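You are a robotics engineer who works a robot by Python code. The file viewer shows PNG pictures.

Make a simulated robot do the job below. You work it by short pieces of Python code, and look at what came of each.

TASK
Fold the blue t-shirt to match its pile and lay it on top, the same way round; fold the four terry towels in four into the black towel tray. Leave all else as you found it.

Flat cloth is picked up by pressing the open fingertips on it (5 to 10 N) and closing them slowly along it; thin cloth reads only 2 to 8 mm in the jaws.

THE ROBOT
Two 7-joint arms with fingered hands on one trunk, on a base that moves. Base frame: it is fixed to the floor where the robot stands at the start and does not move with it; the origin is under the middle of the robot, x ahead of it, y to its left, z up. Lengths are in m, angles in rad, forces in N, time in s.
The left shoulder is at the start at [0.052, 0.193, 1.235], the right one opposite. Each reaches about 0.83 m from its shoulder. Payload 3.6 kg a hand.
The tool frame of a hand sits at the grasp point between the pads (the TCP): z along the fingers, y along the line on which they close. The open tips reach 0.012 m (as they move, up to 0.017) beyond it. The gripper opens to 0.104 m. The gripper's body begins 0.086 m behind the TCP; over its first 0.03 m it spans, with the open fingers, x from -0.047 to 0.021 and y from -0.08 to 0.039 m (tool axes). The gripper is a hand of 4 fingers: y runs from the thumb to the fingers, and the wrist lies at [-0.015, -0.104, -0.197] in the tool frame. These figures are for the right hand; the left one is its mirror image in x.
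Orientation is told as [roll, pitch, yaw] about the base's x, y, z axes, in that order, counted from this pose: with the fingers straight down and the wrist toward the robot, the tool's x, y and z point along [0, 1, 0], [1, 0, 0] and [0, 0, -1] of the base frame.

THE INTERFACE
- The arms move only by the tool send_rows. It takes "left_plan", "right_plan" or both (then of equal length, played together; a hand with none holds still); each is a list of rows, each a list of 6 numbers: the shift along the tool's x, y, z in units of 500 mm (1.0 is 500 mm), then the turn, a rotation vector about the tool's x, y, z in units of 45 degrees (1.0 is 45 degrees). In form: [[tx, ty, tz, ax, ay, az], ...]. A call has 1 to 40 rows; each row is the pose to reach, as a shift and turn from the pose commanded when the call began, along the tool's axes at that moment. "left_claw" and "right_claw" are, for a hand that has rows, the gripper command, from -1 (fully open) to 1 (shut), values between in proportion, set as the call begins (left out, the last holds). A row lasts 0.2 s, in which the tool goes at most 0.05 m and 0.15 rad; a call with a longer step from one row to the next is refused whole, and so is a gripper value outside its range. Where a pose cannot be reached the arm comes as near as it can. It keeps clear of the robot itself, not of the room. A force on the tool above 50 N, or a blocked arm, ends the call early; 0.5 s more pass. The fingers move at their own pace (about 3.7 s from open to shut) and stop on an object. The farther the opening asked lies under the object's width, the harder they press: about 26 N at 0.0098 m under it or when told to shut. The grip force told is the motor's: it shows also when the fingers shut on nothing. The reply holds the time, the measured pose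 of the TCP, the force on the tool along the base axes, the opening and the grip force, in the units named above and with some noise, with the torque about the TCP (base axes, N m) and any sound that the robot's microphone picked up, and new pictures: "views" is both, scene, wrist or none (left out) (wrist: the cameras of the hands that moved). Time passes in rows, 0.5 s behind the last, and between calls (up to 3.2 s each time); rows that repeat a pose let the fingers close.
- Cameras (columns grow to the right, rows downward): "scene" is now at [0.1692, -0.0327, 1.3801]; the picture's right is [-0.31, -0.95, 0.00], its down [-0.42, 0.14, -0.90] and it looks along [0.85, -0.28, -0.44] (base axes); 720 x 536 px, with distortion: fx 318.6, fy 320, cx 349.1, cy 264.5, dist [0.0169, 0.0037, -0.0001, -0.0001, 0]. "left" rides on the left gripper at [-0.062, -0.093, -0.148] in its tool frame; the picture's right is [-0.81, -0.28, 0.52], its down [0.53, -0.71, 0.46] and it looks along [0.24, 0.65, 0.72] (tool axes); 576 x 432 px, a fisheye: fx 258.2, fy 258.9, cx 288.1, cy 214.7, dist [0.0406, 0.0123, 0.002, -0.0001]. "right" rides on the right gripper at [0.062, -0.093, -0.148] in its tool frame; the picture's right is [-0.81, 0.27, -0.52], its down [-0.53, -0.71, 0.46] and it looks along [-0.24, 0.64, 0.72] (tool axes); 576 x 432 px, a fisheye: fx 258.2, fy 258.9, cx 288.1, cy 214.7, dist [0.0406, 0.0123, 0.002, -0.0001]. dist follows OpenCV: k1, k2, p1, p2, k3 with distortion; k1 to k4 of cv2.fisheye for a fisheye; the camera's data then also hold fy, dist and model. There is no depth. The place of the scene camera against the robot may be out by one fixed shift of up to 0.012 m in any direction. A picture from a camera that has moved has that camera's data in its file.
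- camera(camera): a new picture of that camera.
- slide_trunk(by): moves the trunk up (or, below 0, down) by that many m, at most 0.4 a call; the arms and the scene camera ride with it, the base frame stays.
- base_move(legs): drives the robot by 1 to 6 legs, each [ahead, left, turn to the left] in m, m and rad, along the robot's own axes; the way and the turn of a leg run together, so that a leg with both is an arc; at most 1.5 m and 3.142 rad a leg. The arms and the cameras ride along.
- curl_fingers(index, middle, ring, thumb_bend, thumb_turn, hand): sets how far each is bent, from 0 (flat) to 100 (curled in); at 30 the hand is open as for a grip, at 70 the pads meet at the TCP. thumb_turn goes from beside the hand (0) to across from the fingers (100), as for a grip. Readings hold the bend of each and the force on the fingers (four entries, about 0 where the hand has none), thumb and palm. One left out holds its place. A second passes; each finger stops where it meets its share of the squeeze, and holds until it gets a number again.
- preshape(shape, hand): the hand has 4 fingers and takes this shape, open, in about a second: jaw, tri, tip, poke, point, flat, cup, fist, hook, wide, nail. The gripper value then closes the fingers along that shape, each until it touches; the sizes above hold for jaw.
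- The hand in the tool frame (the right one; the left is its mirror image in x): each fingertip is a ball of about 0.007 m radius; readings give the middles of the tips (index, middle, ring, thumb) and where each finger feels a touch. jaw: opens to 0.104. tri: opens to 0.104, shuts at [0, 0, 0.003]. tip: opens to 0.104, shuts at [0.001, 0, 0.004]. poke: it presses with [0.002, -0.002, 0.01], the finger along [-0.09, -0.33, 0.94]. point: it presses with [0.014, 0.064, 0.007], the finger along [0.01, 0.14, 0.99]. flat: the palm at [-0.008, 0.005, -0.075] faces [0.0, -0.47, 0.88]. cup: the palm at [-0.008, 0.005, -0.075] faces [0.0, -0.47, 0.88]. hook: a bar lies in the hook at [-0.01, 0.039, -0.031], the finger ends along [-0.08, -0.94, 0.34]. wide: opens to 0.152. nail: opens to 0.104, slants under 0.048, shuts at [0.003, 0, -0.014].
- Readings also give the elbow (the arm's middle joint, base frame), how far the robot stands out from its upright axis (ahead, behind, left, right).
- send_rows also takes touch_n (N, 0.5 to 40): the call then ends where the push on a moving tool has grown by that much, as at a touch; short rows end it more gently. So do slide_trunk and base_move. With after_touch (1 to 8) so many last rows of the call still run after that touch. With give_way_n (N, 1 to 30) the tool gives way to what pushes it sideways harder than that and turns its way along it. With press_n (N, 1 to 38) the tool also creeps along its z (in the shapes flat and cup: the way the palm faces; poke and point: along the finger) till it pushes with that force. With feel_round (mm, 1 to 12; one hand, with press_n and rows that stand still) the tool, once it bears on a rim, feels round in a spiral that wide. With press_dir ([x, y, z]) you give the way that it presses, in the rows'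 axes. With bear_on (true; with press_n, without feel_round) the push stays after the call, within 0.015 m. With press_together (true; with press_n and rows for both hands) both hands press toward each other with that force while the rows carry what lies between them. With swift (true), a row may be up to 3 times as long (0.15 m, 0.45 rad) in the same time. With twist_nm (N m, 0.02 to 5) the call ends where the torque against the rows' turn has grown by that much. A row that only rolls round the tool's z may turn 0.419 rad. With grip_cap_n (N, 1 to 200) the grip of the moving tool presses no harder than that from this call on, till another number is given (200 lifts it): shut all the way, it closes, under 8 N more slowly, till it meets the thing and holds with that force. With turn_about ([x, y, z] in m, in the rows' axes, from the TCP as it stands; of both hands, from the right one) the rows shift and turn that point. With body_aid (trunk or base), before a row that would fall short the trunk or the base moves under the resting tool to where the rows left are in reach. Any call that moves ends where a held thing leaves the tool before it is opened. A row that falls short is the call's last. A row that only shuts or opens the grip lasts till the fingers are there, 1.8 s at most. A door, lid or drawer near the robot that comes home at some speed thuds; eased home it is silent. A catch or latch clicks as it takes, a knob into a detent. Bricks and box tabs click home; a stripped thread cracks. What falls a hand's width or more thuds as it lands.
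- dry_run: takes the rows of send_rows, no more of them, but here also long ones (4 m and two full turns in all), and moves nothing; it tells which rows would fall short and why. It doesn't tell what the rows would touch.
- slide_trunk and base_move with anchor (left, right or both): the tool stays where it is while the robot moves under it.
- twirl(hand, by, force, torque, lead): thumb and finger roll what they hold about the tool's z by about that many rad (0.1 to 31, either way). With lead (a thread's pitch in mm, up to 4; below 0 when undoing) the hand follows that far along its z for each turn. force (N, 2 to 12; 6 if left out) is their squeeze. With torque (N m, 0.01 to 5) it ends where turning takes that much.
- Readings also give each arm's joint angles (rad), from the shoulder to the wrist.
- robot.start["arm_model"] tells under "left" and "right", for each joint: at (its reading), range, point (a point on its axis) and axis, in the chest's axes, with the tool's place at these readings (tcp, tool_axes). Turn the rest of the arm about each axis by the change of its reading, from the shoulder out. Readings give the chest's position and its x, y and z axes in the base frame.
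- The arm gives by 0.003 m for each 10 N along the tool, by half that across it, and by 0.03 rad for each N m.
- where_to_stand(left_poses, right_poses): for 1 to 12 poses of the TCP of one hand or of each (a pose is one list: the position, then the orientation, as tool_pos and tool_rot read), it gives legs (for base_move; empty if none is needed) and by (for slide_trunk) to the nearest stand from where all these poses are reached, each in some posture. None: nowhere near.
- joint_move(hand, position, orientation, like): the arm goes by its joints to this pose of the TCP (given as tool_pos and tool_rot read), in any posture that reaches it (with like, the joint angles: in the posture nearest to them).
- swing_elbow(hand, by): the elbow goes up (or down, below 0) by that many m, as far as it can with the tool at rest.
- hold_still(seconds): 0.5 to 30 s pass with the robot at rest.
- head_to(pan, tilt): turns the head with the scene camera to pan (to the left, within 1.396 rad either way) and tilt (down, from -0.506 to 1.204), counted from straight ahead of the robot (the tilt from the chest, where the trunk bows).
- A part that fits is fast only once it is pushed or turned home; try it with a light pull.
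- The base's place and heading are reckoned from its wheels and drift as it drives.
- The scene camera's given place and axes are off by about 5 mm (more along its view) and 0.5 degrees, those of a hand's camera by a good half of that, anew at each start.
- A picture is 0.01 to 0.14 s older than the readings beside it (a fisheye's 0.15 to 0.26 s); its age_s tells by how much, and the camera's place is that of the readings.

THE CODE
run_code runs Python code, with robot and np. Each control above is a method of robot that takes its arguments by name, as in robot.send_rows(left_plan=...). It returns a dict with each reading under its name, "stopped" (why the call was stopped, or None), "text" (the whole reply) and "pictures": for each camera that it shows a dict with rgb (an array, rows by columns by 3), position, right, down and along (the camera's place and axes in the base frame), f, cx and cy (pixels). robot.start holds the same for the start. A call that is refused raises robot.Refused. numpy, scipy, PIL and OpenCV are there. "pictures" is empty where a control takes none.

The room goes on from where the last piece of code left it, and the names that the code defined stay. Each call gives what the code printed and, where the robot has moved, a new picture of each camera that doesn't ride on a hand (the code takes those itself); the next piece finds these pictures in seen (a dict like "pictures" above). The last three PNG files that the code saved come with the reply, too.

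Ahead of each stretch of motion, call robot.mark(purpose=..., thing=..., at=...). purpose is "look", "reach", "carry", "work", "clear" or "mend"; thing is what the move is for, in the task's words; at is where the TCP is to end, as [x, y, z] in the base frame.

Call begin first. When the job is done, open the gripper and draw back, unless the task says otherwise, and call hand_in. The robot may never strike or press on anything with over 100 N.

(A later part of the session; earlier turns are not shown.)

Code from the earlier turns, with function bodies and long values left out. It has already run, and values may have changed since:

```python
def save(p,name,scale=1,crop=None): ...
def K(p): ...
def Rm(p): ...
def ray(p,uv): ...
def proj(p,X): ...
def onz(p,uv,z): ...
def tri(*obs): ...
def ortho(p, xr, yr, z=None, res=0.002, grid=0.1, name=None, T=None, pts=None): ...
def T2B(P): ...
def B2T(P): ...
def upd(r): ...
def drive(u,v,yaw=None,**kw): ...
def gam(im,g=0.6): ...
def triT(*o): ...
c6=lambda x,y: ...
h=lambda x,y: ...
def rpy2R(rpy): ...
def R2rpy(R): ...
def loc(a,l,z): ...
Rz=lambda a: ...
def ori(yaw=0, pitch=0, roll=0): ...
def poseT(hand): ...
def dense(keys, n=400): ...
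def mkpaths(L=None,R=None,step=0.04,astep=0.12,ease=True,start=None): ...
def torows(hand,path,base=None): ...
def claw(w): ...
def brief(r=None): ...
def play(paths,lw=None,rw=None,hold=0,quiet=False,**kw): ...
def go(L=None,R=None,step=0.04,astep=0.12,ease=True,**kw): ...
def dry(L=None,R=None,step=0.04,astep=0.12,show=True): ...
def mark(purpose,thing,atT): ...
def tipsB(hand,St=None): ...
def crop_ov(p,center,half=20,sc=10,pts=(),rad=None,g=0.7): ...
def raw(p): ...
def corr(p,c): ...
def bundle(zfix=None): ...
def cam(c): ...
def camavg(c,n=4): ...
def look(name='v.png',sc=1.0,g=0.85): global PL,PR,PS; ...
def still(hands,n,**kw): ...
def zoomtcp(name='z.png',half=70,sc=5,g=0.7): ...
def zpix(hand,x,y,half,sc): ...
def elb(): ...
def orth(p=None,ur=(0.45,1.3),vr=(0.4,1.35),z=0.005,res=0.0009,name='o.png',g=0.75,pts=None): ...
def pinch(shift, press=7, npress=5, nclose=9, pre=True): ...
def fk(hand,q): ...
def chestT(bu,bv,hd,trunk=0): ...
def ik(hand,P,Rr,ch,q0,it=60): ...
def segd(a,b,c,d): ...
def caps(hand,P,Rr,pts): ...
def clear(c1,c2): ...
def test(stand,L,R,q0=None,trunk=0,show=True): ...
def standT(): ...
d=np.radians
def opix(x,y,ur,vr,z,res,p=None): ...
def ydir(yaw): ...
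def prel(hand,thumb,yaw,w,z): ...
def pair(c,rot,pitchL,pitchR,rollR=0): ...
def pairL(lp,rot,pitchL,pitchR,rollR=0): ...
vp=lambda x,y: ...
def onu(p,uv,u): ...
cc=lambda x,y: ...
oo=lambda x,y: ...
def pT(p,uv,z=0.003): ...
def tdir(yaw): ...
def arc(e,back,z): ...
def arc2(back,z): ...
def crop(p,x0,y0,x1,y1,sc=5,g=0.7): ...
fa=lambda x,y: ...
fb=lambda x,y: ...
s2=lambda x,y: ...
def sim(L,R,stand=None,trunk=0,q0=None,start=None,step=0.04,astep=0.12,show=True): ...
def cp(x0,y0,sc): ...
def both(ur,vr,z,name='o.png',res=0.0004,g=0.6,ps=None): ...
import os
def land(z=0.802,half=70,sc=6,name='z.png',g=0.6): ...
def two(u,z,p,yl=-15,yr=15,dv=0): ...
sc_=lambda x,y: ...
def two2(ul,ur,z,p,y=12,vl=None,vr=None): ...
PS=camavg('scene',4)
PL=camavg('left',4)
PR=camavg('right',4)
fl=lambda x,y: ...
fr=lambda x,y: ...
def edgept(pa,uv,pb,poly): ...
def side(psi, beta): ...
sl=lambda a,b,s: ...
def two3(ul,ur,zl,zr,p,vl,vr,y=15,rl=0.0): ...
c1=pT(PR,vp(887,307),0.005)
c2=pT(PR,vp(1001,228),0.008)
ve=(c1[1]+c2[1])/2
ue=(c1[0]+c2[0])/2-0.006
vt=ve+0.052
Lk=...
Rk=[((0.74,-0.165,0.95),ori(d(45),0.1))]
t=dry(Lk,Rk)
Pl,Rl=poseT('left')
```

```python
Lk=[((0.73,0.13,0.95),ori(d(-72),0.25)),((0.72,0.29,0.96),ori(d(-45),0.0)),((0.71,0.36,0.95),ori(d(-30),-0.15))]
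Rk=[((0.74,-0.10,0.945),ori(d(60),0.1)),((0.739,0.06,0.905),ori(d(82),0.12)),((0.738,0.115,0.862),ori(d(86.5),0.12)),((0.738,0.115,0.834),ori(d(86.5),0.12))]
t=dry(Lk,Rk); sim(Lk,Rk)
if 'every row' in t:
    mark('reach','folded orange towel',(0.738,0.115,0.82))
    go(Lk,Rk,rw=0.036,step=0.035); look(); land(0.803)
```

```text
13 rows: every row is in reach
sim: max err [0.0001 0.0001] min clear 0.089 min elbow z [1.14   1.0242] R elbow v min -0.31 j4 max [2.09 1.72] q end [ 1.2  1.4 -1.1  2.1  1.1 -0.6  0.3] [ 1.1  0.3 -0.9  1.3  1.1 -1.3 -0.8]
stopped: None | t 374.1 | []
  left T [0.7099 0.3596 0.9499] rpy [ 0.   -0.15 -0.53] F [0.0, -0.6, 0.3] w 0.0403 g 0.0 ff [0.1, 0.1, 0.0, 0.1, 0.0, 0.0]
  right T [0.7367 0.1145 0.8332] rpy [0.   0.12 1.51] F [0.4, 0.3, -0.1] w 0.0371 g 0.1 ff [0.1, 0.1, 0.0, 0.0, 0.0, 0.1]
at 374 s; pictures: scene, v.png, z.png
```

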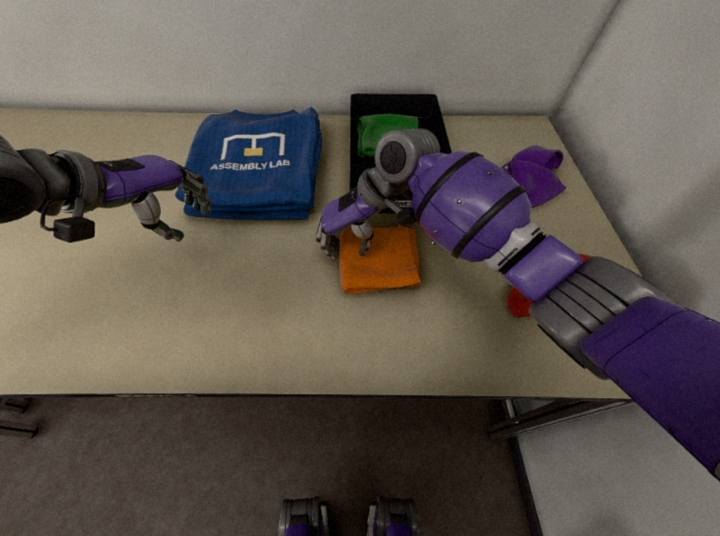

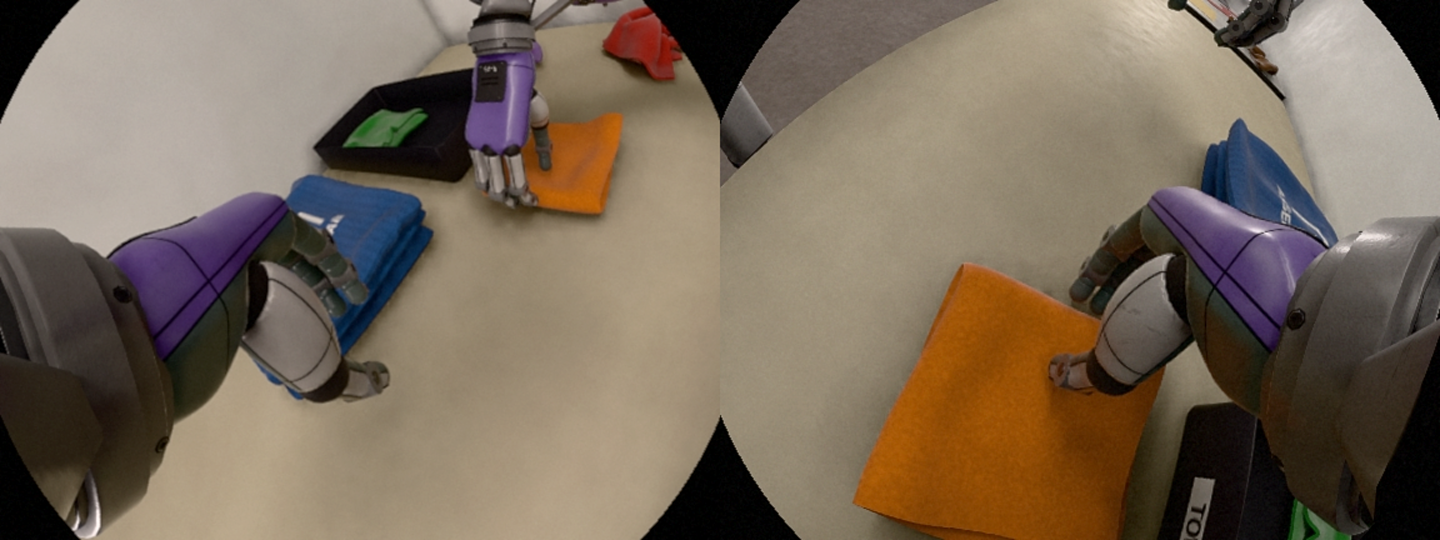

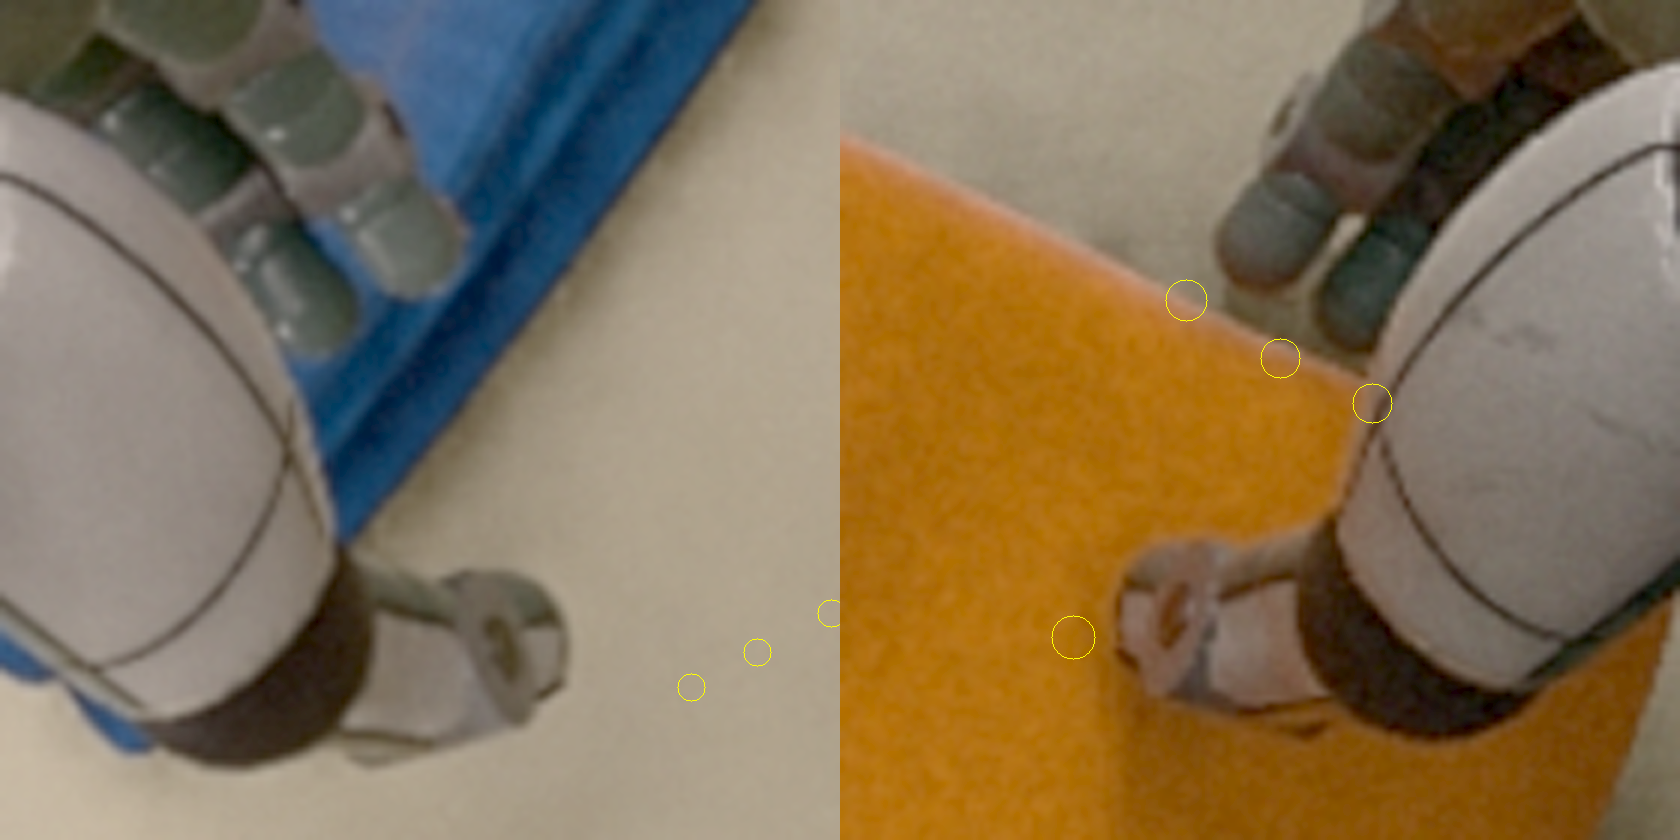

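```python
mark('carry','folded orange towel',(1.01,0.01,0.835))
Pr,Rr=poseT('right')
go(None,[(Pr+[0,0,-0.008],Rr)],quiet=True)
pinch({'right':(0,0,0)},press=7,npress=4,nclose=9)
Pr,Rr=poseT('right')
go(None,[(Pr+[0,-0.003,0.025],Rr),(Pr+[0,-0.02,0.07],ori(d(86),0.05))],step=0.02)
look()
```

```text
stopped: None | t 375.9 | []
  left T [0.7096 0.3599 0.9498] rpy [ 0.   -0.15 -0.53] F [0.3, -0.4, 0.3] w 0.0403 g 0.0 ff [0.1, 0.0, 0.0, 0.0, 0.1, 0.0]
  right T [0.7366 0.1139 0.8191] rpy [0.   0.12 1.51] F [0.0, 0.9, 4.8] w 0.0353 g 0.2 ff [0.1, 0.1, 0.1, 0.0, 0.0, 0.0]
stopped: None | t 379.4 | []
  left T [0.7095 0.3597 0.9501] rpy [ 0.   -0.15 -0.53] F [0.2, -0.6, 0.4] w 0.0403 g 0.1 ff [0.0, 0.0, 0.0, 0.0, 0.0, 0.0]
  right T [0.7372 0.1131 0.8186] rpy [-0.    0.13  1.51] F [-0.1, -1.4, 7.1] w 0.0 g 26.5 ff [0.0, 0.0, 0.1, 0.1, 0.0, 0.0]
stopped: None | t 380.8 | []
  left T [0.7099 0.3599 0.95  ] rpy [ 0.   -0.15 -0.53] F [0.2, -0.5, 0.2] w 0.0403 g 0.1 ff [0.0, 0.1, 0.1, 0.0, 0.0, 0.0]
  right T [0.7364 0.0926 0.8853] rpy [0.   0.05 1.51] F [0.4, 0.1, -0.4] w 0.0 g 26.0 ff [0.0, 0.0, 0.0, 0.1, 0.0, 0.0]
at 381 s; pictures: scene, v.png
```

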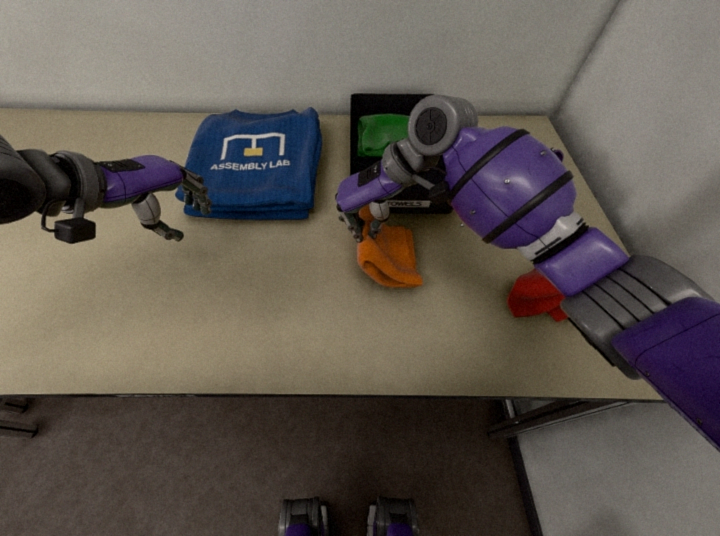

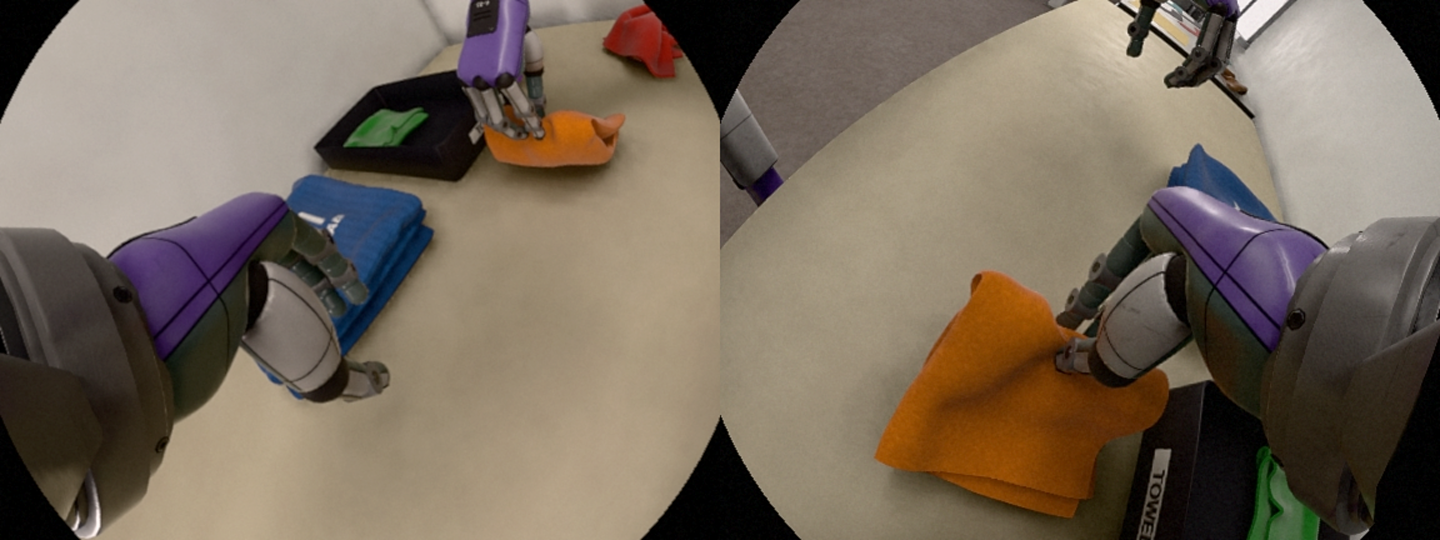

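```python
Rk=[((0.735,0.05,0.95),ori(d(82),0.03)),((0.735,0.02,0.995),ori(d(48),-0.03)),((0.73,0.012,1.0),ori(0,-0.1))]
t=dry(None,Rk); sim(None,Rk)
if 'every row' in t:
    go(None,Rk,step=0.03,astep=0.11,quiet=True)
    drive(0.305,0.113); brief(); look()
    save(crop(PS,330,90,520,290,5,0.6),'a.png')
```

```text
15 rows: every row is in reach
sim: max err [0.0001 0.    ] min clear 0.224 min elbow z [1.1838 1.0148] R elbow v min -0.24 j4 max [2.09 2.2 ] q end [ 1.2  1.4 -1.1  2.1  1.1 -0.6  0.3] [ 1.   0.5 -0.6  2.2  0.3 -1.8  0.8]
leg [ 0.068 -0.     0.   ] stopped None now T [0.3011 0.1133] 0.272
  left T [0.7759 0.3596 0.9496] rpy [ 0.   -0.15 -0.53] F [0.2, -0.4, 0.3] w 0.0403 g 0.1 ff [0.1, 0.1, 0.0, 0.0, 0.0, 0.0]
  right T [0.7956 0.0124 1.0001] rpy [-0.   -0.1  -0.01] F [0.4, -0.1, -0.3] w 0.0 g 26.2 ff [0.0, 0.0, 0.0, 0.0, 0.0, 0.1]
at 390 s; pictures: scene, v.png, a.png
```

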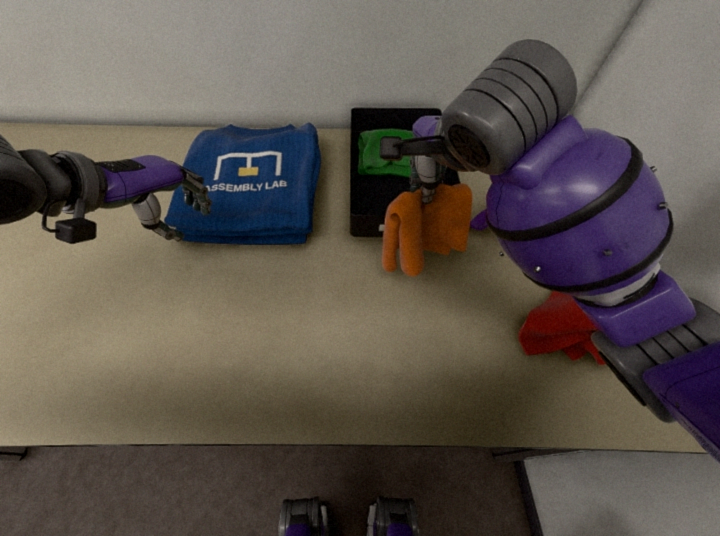

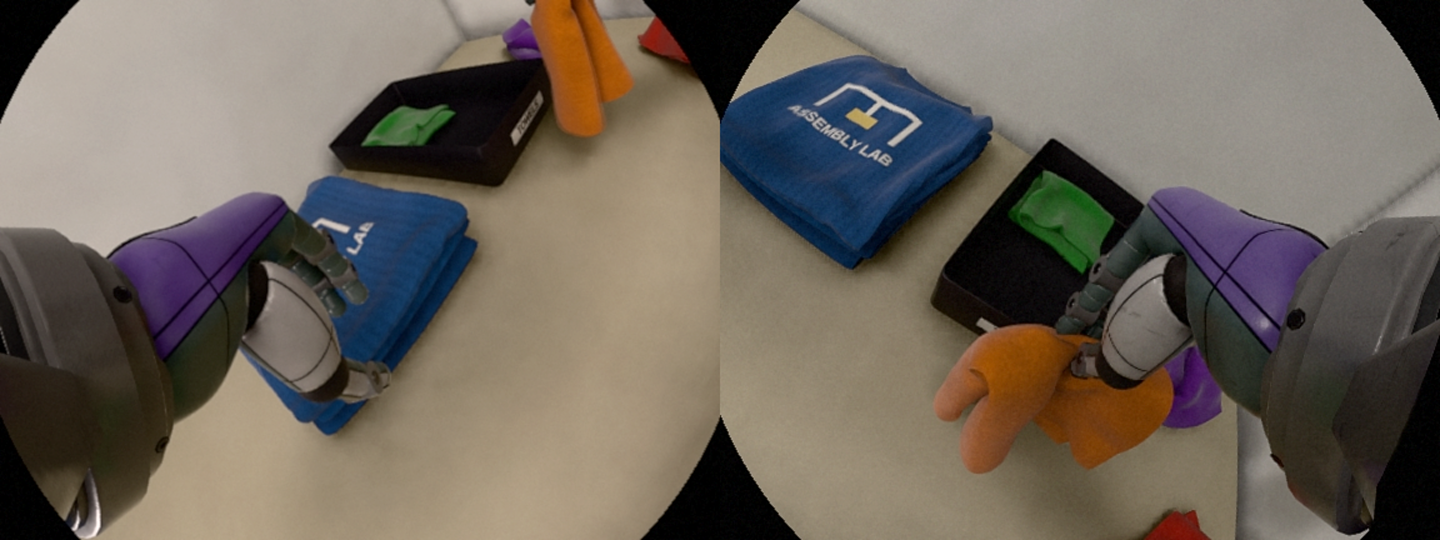

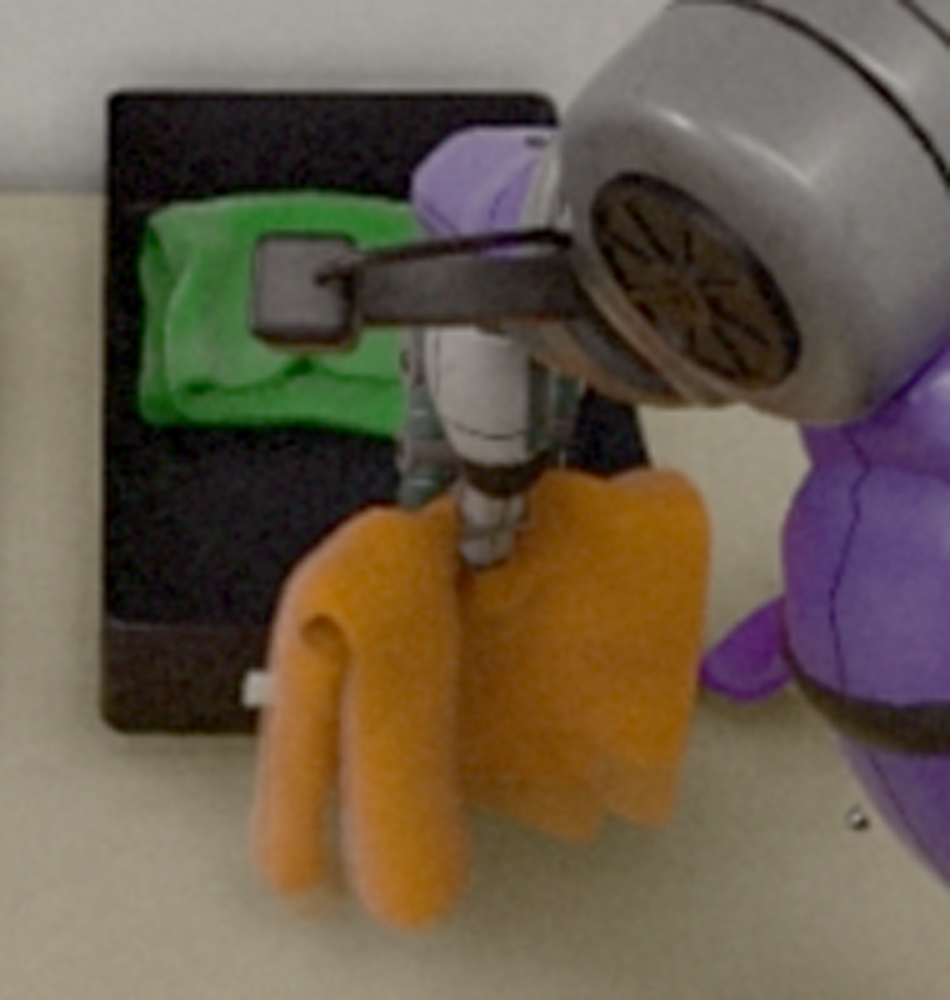

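```python
fs=cp(330,90,5)
print('NL rim',pT(PS,fs(103,622),0.068),'FL',pT(PS,fs(108,93),0.068),'FR',pT(PS,fs(553,95),0.068),'green near',pT(PS,fs(300,425),0.012))
Rk=[((0.865,0.012,0.965),ori(0,-0.1)),((0.935,0.012,0.922),ori(0,-0.1)),((0.99,0.012,0.895),ori(0,-0.1)),((1.025,0.012,0.882),ori(0,-0.12))]
t=dry(None,Rk); sim(None,Rk)
if 'every row' in t:
    go(None,Rk,step=0.02); look()
    save(np.hstack([crop(PS,330,100,480,250,5,0.6),crop(PL,330,20,480,170,5,0.6)]),'a.png')
```

```text
NL rim [0.8667 0.111  0.867 ] FL [1.2298 0.1069 0.867 ] FR [ 1.227  -0.1202  0.867 ] green near [1.045  0.0159 0.811 ]
8 rows: every row is in reach
sim: max err [0.0001 0.0001] min clear 0.252 min elbow z [1.1828 1.0144] R elbow v min -0.19 j4 max [2.08 2.12] q end [ 1.2  1.4 -1.1  2.1  1.1 -0.6  0.3] [ 1.3  0.1 -0.7  0.9  0.3 -0.9  0.5]
stopped: None | t 394.3 | []
  left T [0.7765 0.3596 0.9494] rpy [ 0.   -0.15 -0.53] F [0.4, -0.3, 0.3] w 0.0403 g 0.1 ff [0.1, 0.0, 0.1, 0.1, 0.0, 0.0]
  right T [1.0255 0.0123 0.8816] rpy [ 0.   -0.12  0.  ] F [0.5, 0.2, -0.3] w 0.0 g 26.4 ff [0.0, 0.0, 0.0, 0.0, 0.1, 0.1]
at 394 s; pictures: scene, v.png, a.png
```

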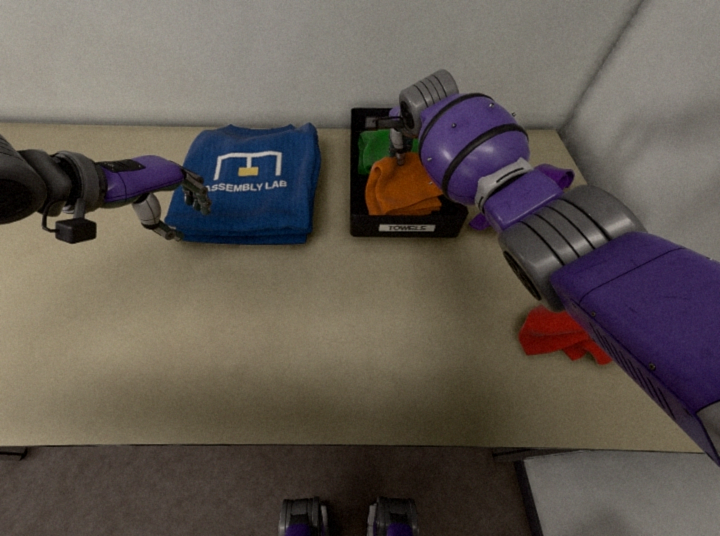

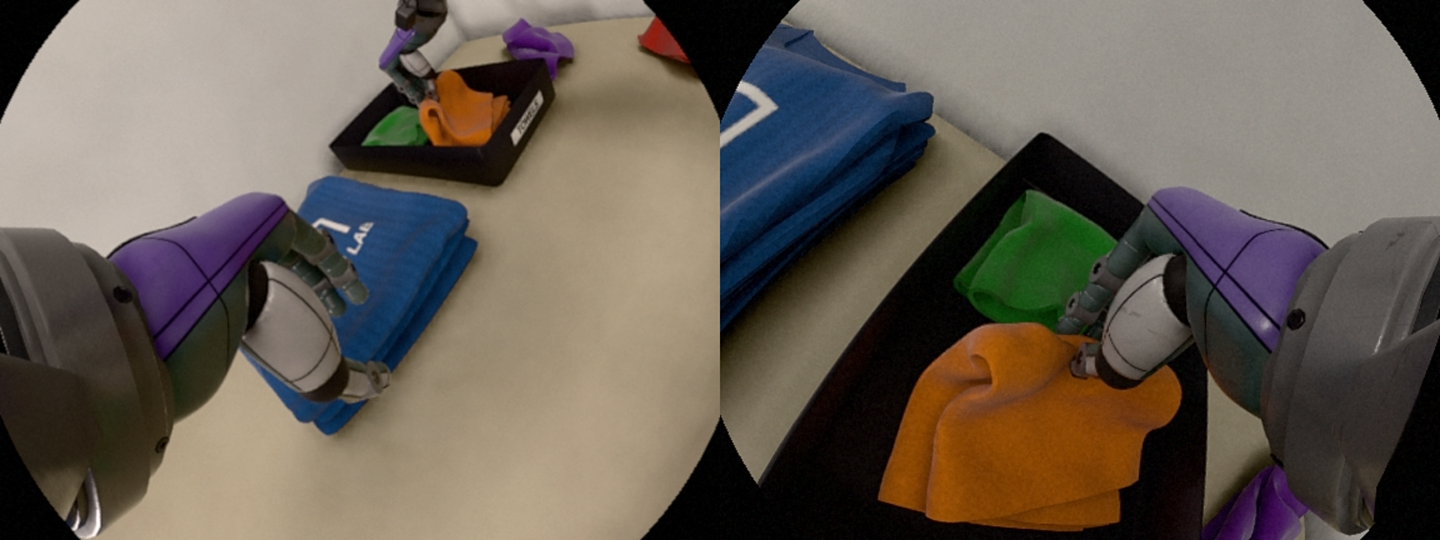

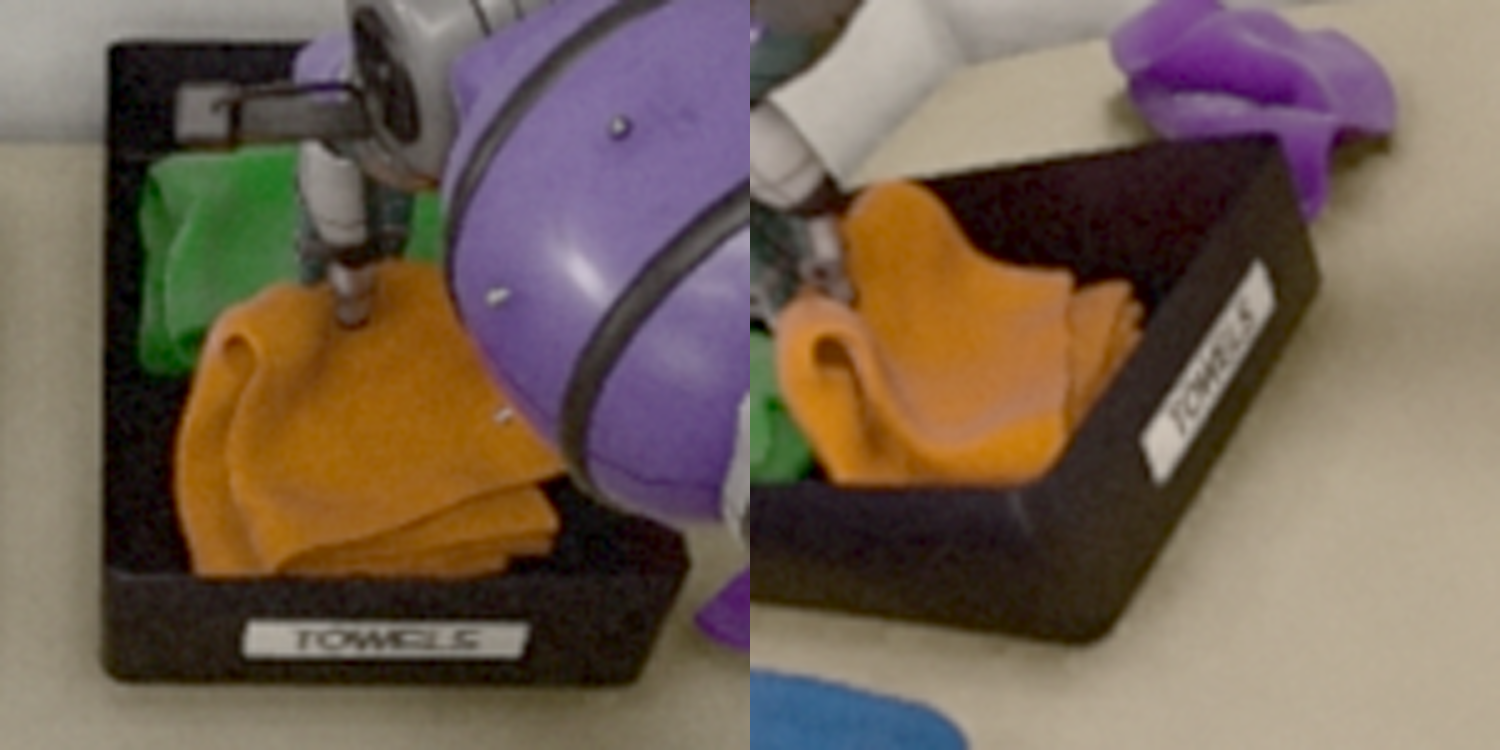

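```python
print(pT(PR,vp(878,499),0.012),pT(PR,vp(1119,522),0.012),pT(PR,vp(928,518),0.025))
Rk=[((1.031,0.012,0.858),ori(0,-0.1)),((1.032,0.012,0.836),ori(0,-0.08))]
t=dry(None,Rk)
if 'every row' in t:
    go(None,Rk,step=0.016); look()
```

```text
[0.9035 0.0657 0.811 ] [ 0.9403 -0.0931  0.811 ] [0.906  0.0389 0.824 ]
3 rows: every row is in reach
stopped: None | t 395.5 | []
  left T [0.7761 0.3598 0.9494] rpy [ 0.   -0.15 -0.53] F [0.6, -0.6, 0.3] w 0.0403 g 0.0 ff [0.0, 0.0, 0.1, 0.0, 0.1, 0.1]
  right T [1.0326 0.0116 0.8389] rpy [ 0.   -0.08 -0.  ] F [0.9, -0.3, 4.7] w 0.0 g 25.9 ff [0.0, 0.1, 0.0, 0.0, 0.0, 0.0]
at 395 s; pictures: scene, v.png
```

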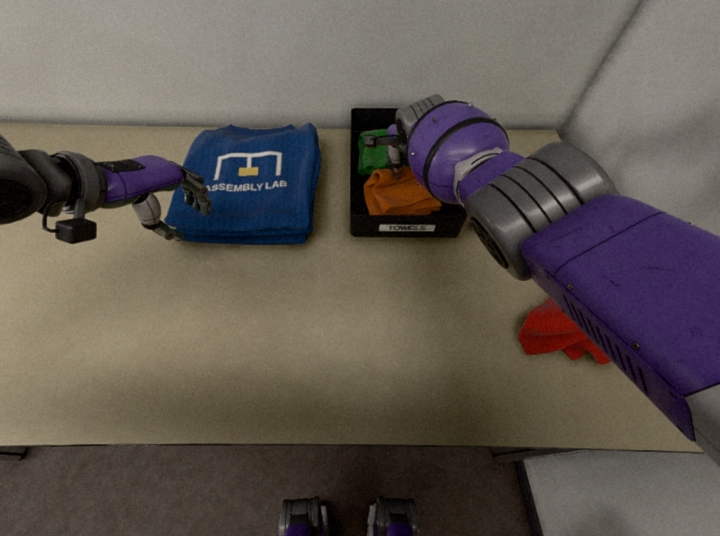

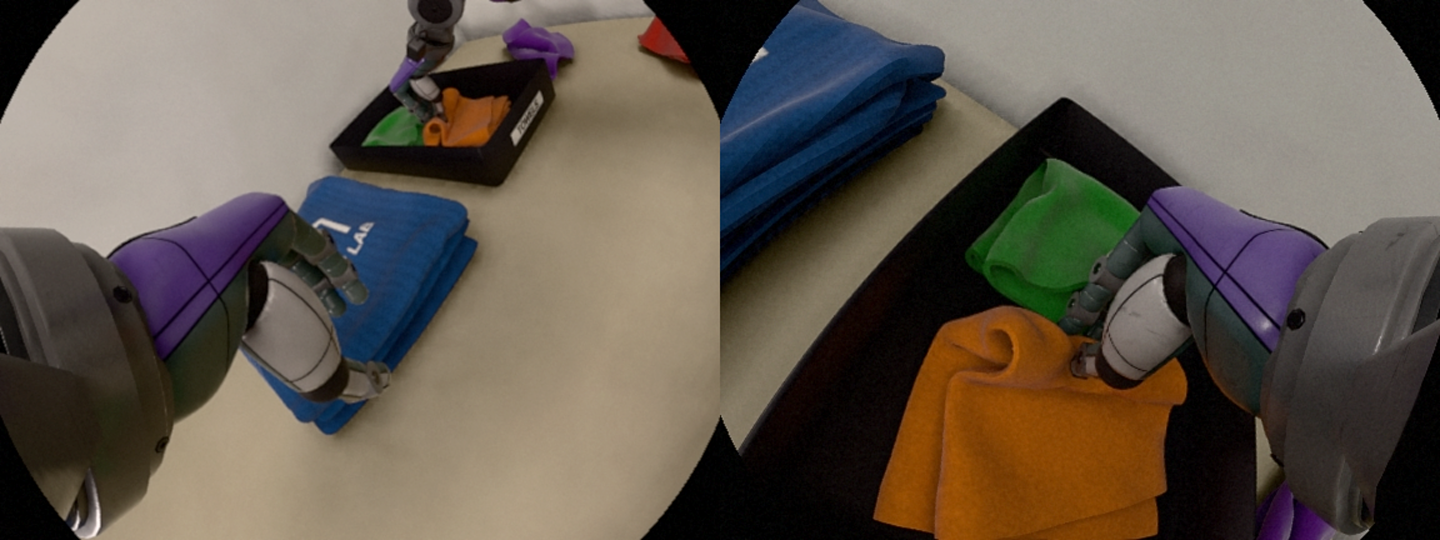

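```python
mark('clear','folded orange towel',(1.0,-0.03,0.98))
P,Rr=poseT('right')
go(None,[(P+[0.002,0,0.008],Rr)],rw=0.034,hold=4,quiet=True)
Rk=[(P+[0.014,0,0.05],ori(0,-0.12)),((1.0,-0.02,0.975),ori(0,-0.15))]
t=dry(None,Rk)
go(None,Rk,step=0.03)
look()
both((0.85,1.25),(-0.15,0.15),0.02,res=0.0005,ps=(PR,PS)); os.remove('_t.png')
```

```text
5 rows: every row is in reach
stopped: None | t 398.4 | []
  left T [0.7763 0.3597 0.9495] rpy [ 0.   -0.15 -0.53] F [0.2, -0.5, 0.2] w 0.0403 g 0.1 ff [0.1, 0.0, 0.0, 0.0, 0.1, 0.1]
  right T [ 0.9992 -0.0201  0.9751] rpy [-0.01 -0.15  0.  ] F [0.2, 0.3, 0.0] w 0.0346 g 0.1 ff [0.1, 0.1, 0.0, 0.1, 0.0, 0.0]
at 398 s; pictures: scene, v.png, o.png
```

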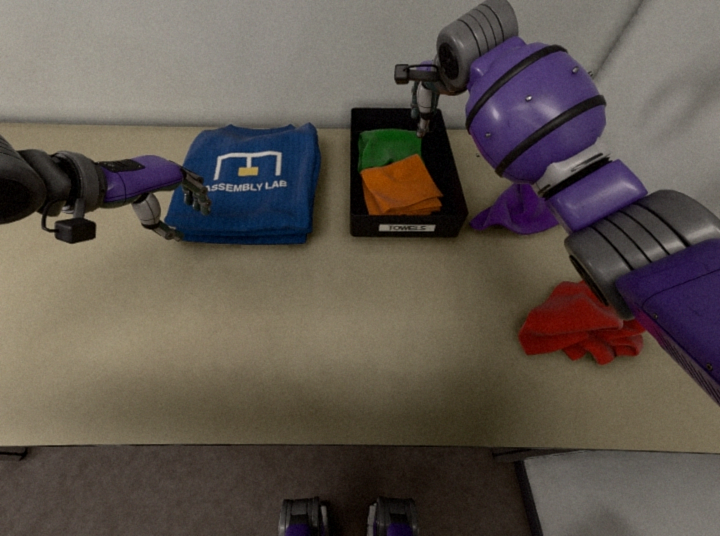

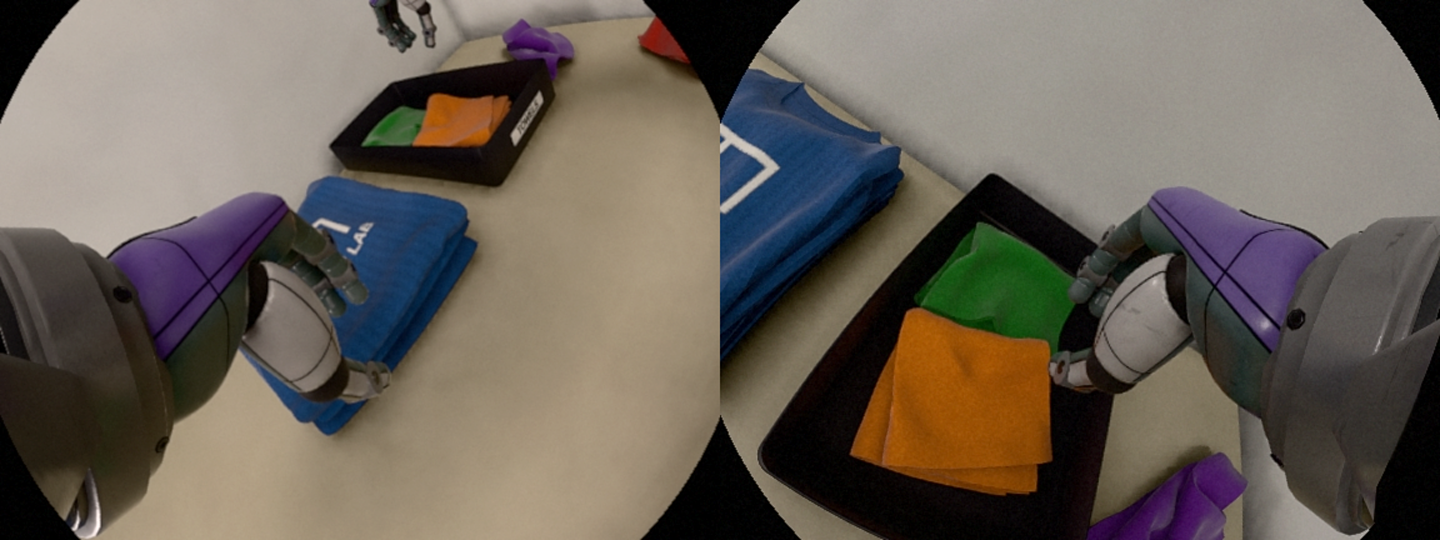

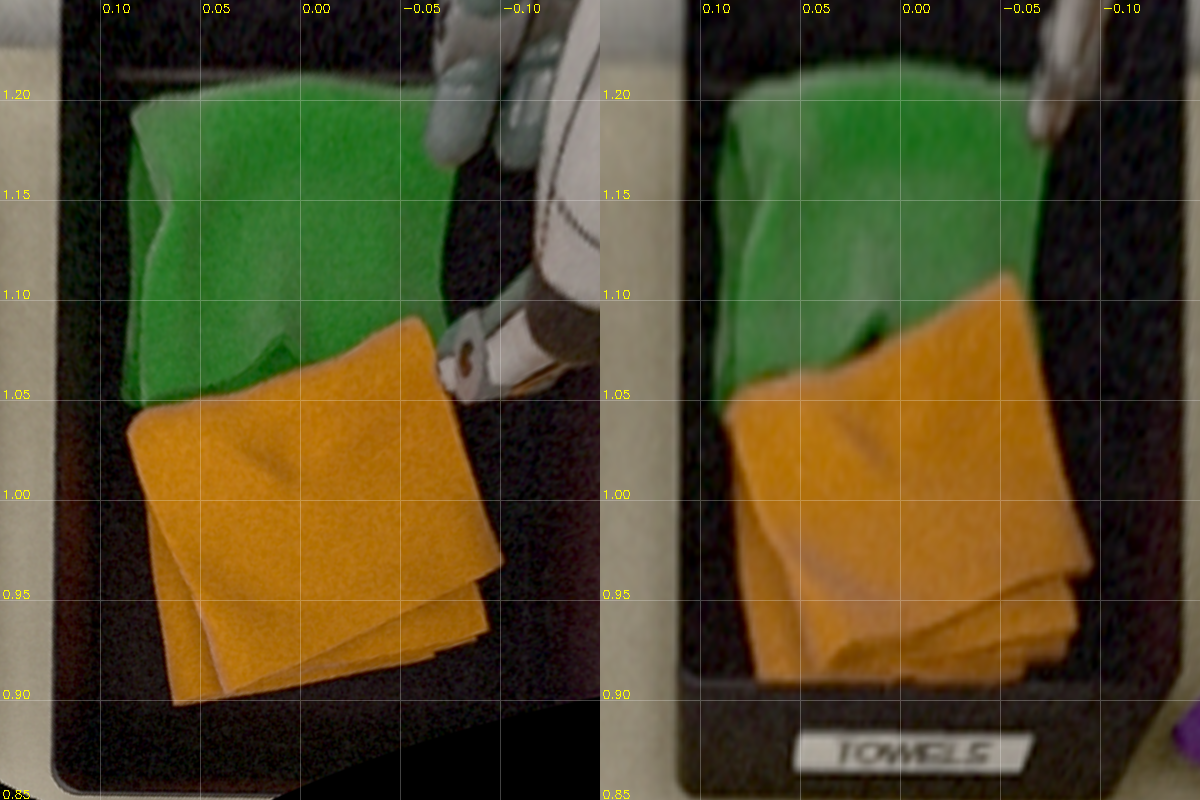

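```python
PS=camavg('scene',6);PL=camavg('left',5);PR=camavg('right',5)
save(np.hstack([crop(PS,355,140,455,225,7,0.6),crop(PL,320,55,420,140,7,0.6)]),'a.png'); save(crop(PR,90,230,290,410,5,0.6),'b.png')
```

```text
at 398 s; pictures: a.png, b.png
```

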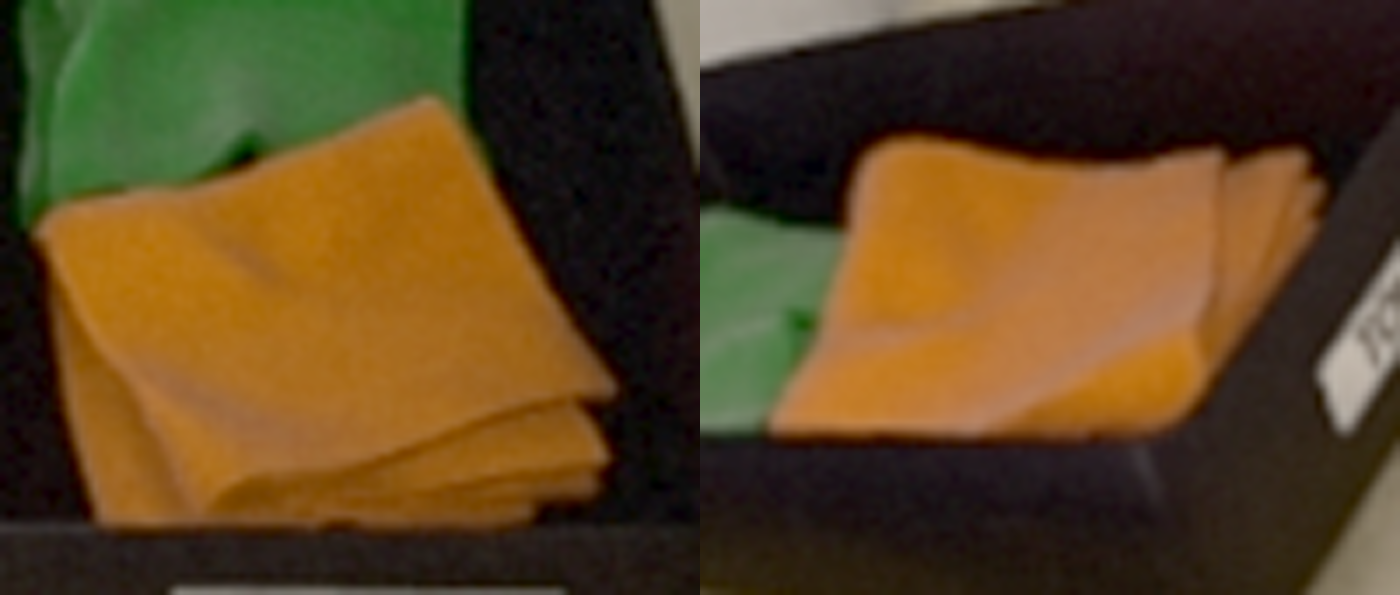

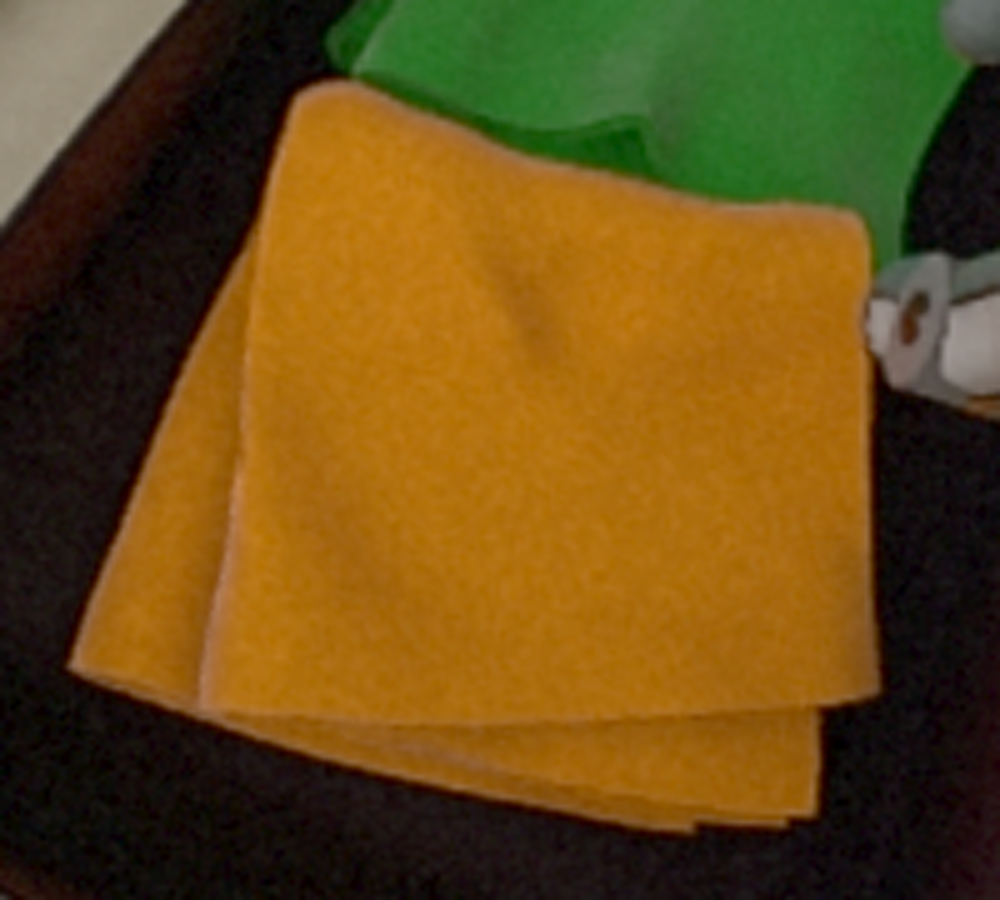

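```python
fs=cp(355,140,7); fl0=cp(320,55,7); fl=lambda x,y:fl0(x-700,y); fr=cp(90,230,5)
C=[]
for s,l,r_ in (((618,392),(1226,150),(880,693)),((611,462),(1309,153),(817,815)),((598,494),(1326,186),(787,825)),((535,522),(1316,222),(695,832))):
    X,e=triT((PS,fs(*s)),(PL,fl(*l)),(PR,fr(*r_))); C.append(X); print(X,e)
C=np.array(C); print(np.linalg.norm(C[:,None,:2]-C[None,:,:2],axis=2).round(3), np.linalg.norm(C[:,:2]-C[:,:2].mean(0),axis=1))
print(triT((PS,fs(430,97)),(PL,fl(890,138)),(PR,fr(858,212))), triT((PS,fs(40,232)),(PL,fl(772,420)),(PR,fr(300,90))), triT((PS,fs(212,508)),(PL,fl(1190,400)),(PR,fr(200,708))))
```

```text
[ 0.9716 -0.1003  0.8143] [[1.0, -0.2], [0.9, -0.5], [-2.5, -2.2]]
[ 0.9372 -0.0916  0.817 ] [[0.9, 0.0], [0.7, -0.7], [-2.5, -2.3]]
[ 0.9344 -0.09    0.806 ] [[1.0, -0.0], [0.7, -0.7], [-2.6, -2.3]]
[ 0.926  -0.0687  0.8054] [[0.9, -1.0], [2.0, -0.3], [-2.6, -3.0]]
[[0.    0.035 0.039 0.055]
 [0.035 0.    0.003 0.025]
 [0.039 0.003 0.    0.023]
 [0.055 0.025 0.023 0.   ]] [0.0319 0.0064 0.0082 0.025 ]
(array([ 1.0557, -0.0415,  0.863 ]), [[1.0, -0.4], [-2.0, 0.2], [-1.5, 3.3]]) (array([1.0184, 0.0841, 0.8453]), [[1.5, -2.3], [0.2, 1.6], [-2.7, 1.6]]) (array([0.9076, 0.0395, 0.8259]), [[-0.9, 0.8], [2.5, -1.8], [0.4, -5.4]])
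at 398 s; pictures: none, as the robot has not moved
```

```python
mark('mend','folded orange towel',(0.962,-0.044,0.83))
Rk=[((0.99,-0.048,0.90),ori(d(8),-0.05)),((0.989,-0.05,0.842),ori(d(10),-0.025))]
t=dry(None,Rk)
if 'every row' in t:
    go(None,Rk,step=0.03)
    P,Rr=poseT('right')
    go(None,[(P+[0,0,-0.02],Rr)],step=0.002,touch_n=1.2)
    look(); land(0.815)
```

```text
5 rows: every row is in reach
stopped: None | t 400.0 | []
  left T [0.7765 0.3596 0.9495] rpy [ 0.   -0.15 -0.53] F [0.4, -0.3, 0.2] w 0.0403 g 0.0 ff [0.0, 0.0, 0.1, 0.0, 0.0, 0.0]
  right T [ 0.9902 -0.0502  0.8411] rpy [ 0.   -0.03  0.18] F [0.8, -0.2, 0.1] w 0.0346 g 0.0 ff [0.1, 0.0, 0.0, 0.0, 0.0, 0.0]
stopped: stopped in row 8 (right hand): the force on the tool changed by as much as was asked; the commanded pose now lies on the row's line, as far along as the tool got | t 402.2 | []
  left T [0.7763 0.3597 0.9494] rpy [ 0.   -0.15 -0.53] F [0.4, -0.3, 0.2] w 0.0403 g 0.0 ff [0.0, 0.0, 0.0, 0.0, 0.1, 0.0]
  right T [ 0.9907 -0.0494  0.8321] rpy [ 0.   -0.03  0.18] F [0.4, 0.2, 1.2] w 0.0331 g 0.1 ff [0.1, 0.0, 0.1, 0.0, 0.1, 0.0]
at 402 s; pictures: scene, v.png, z.png
```

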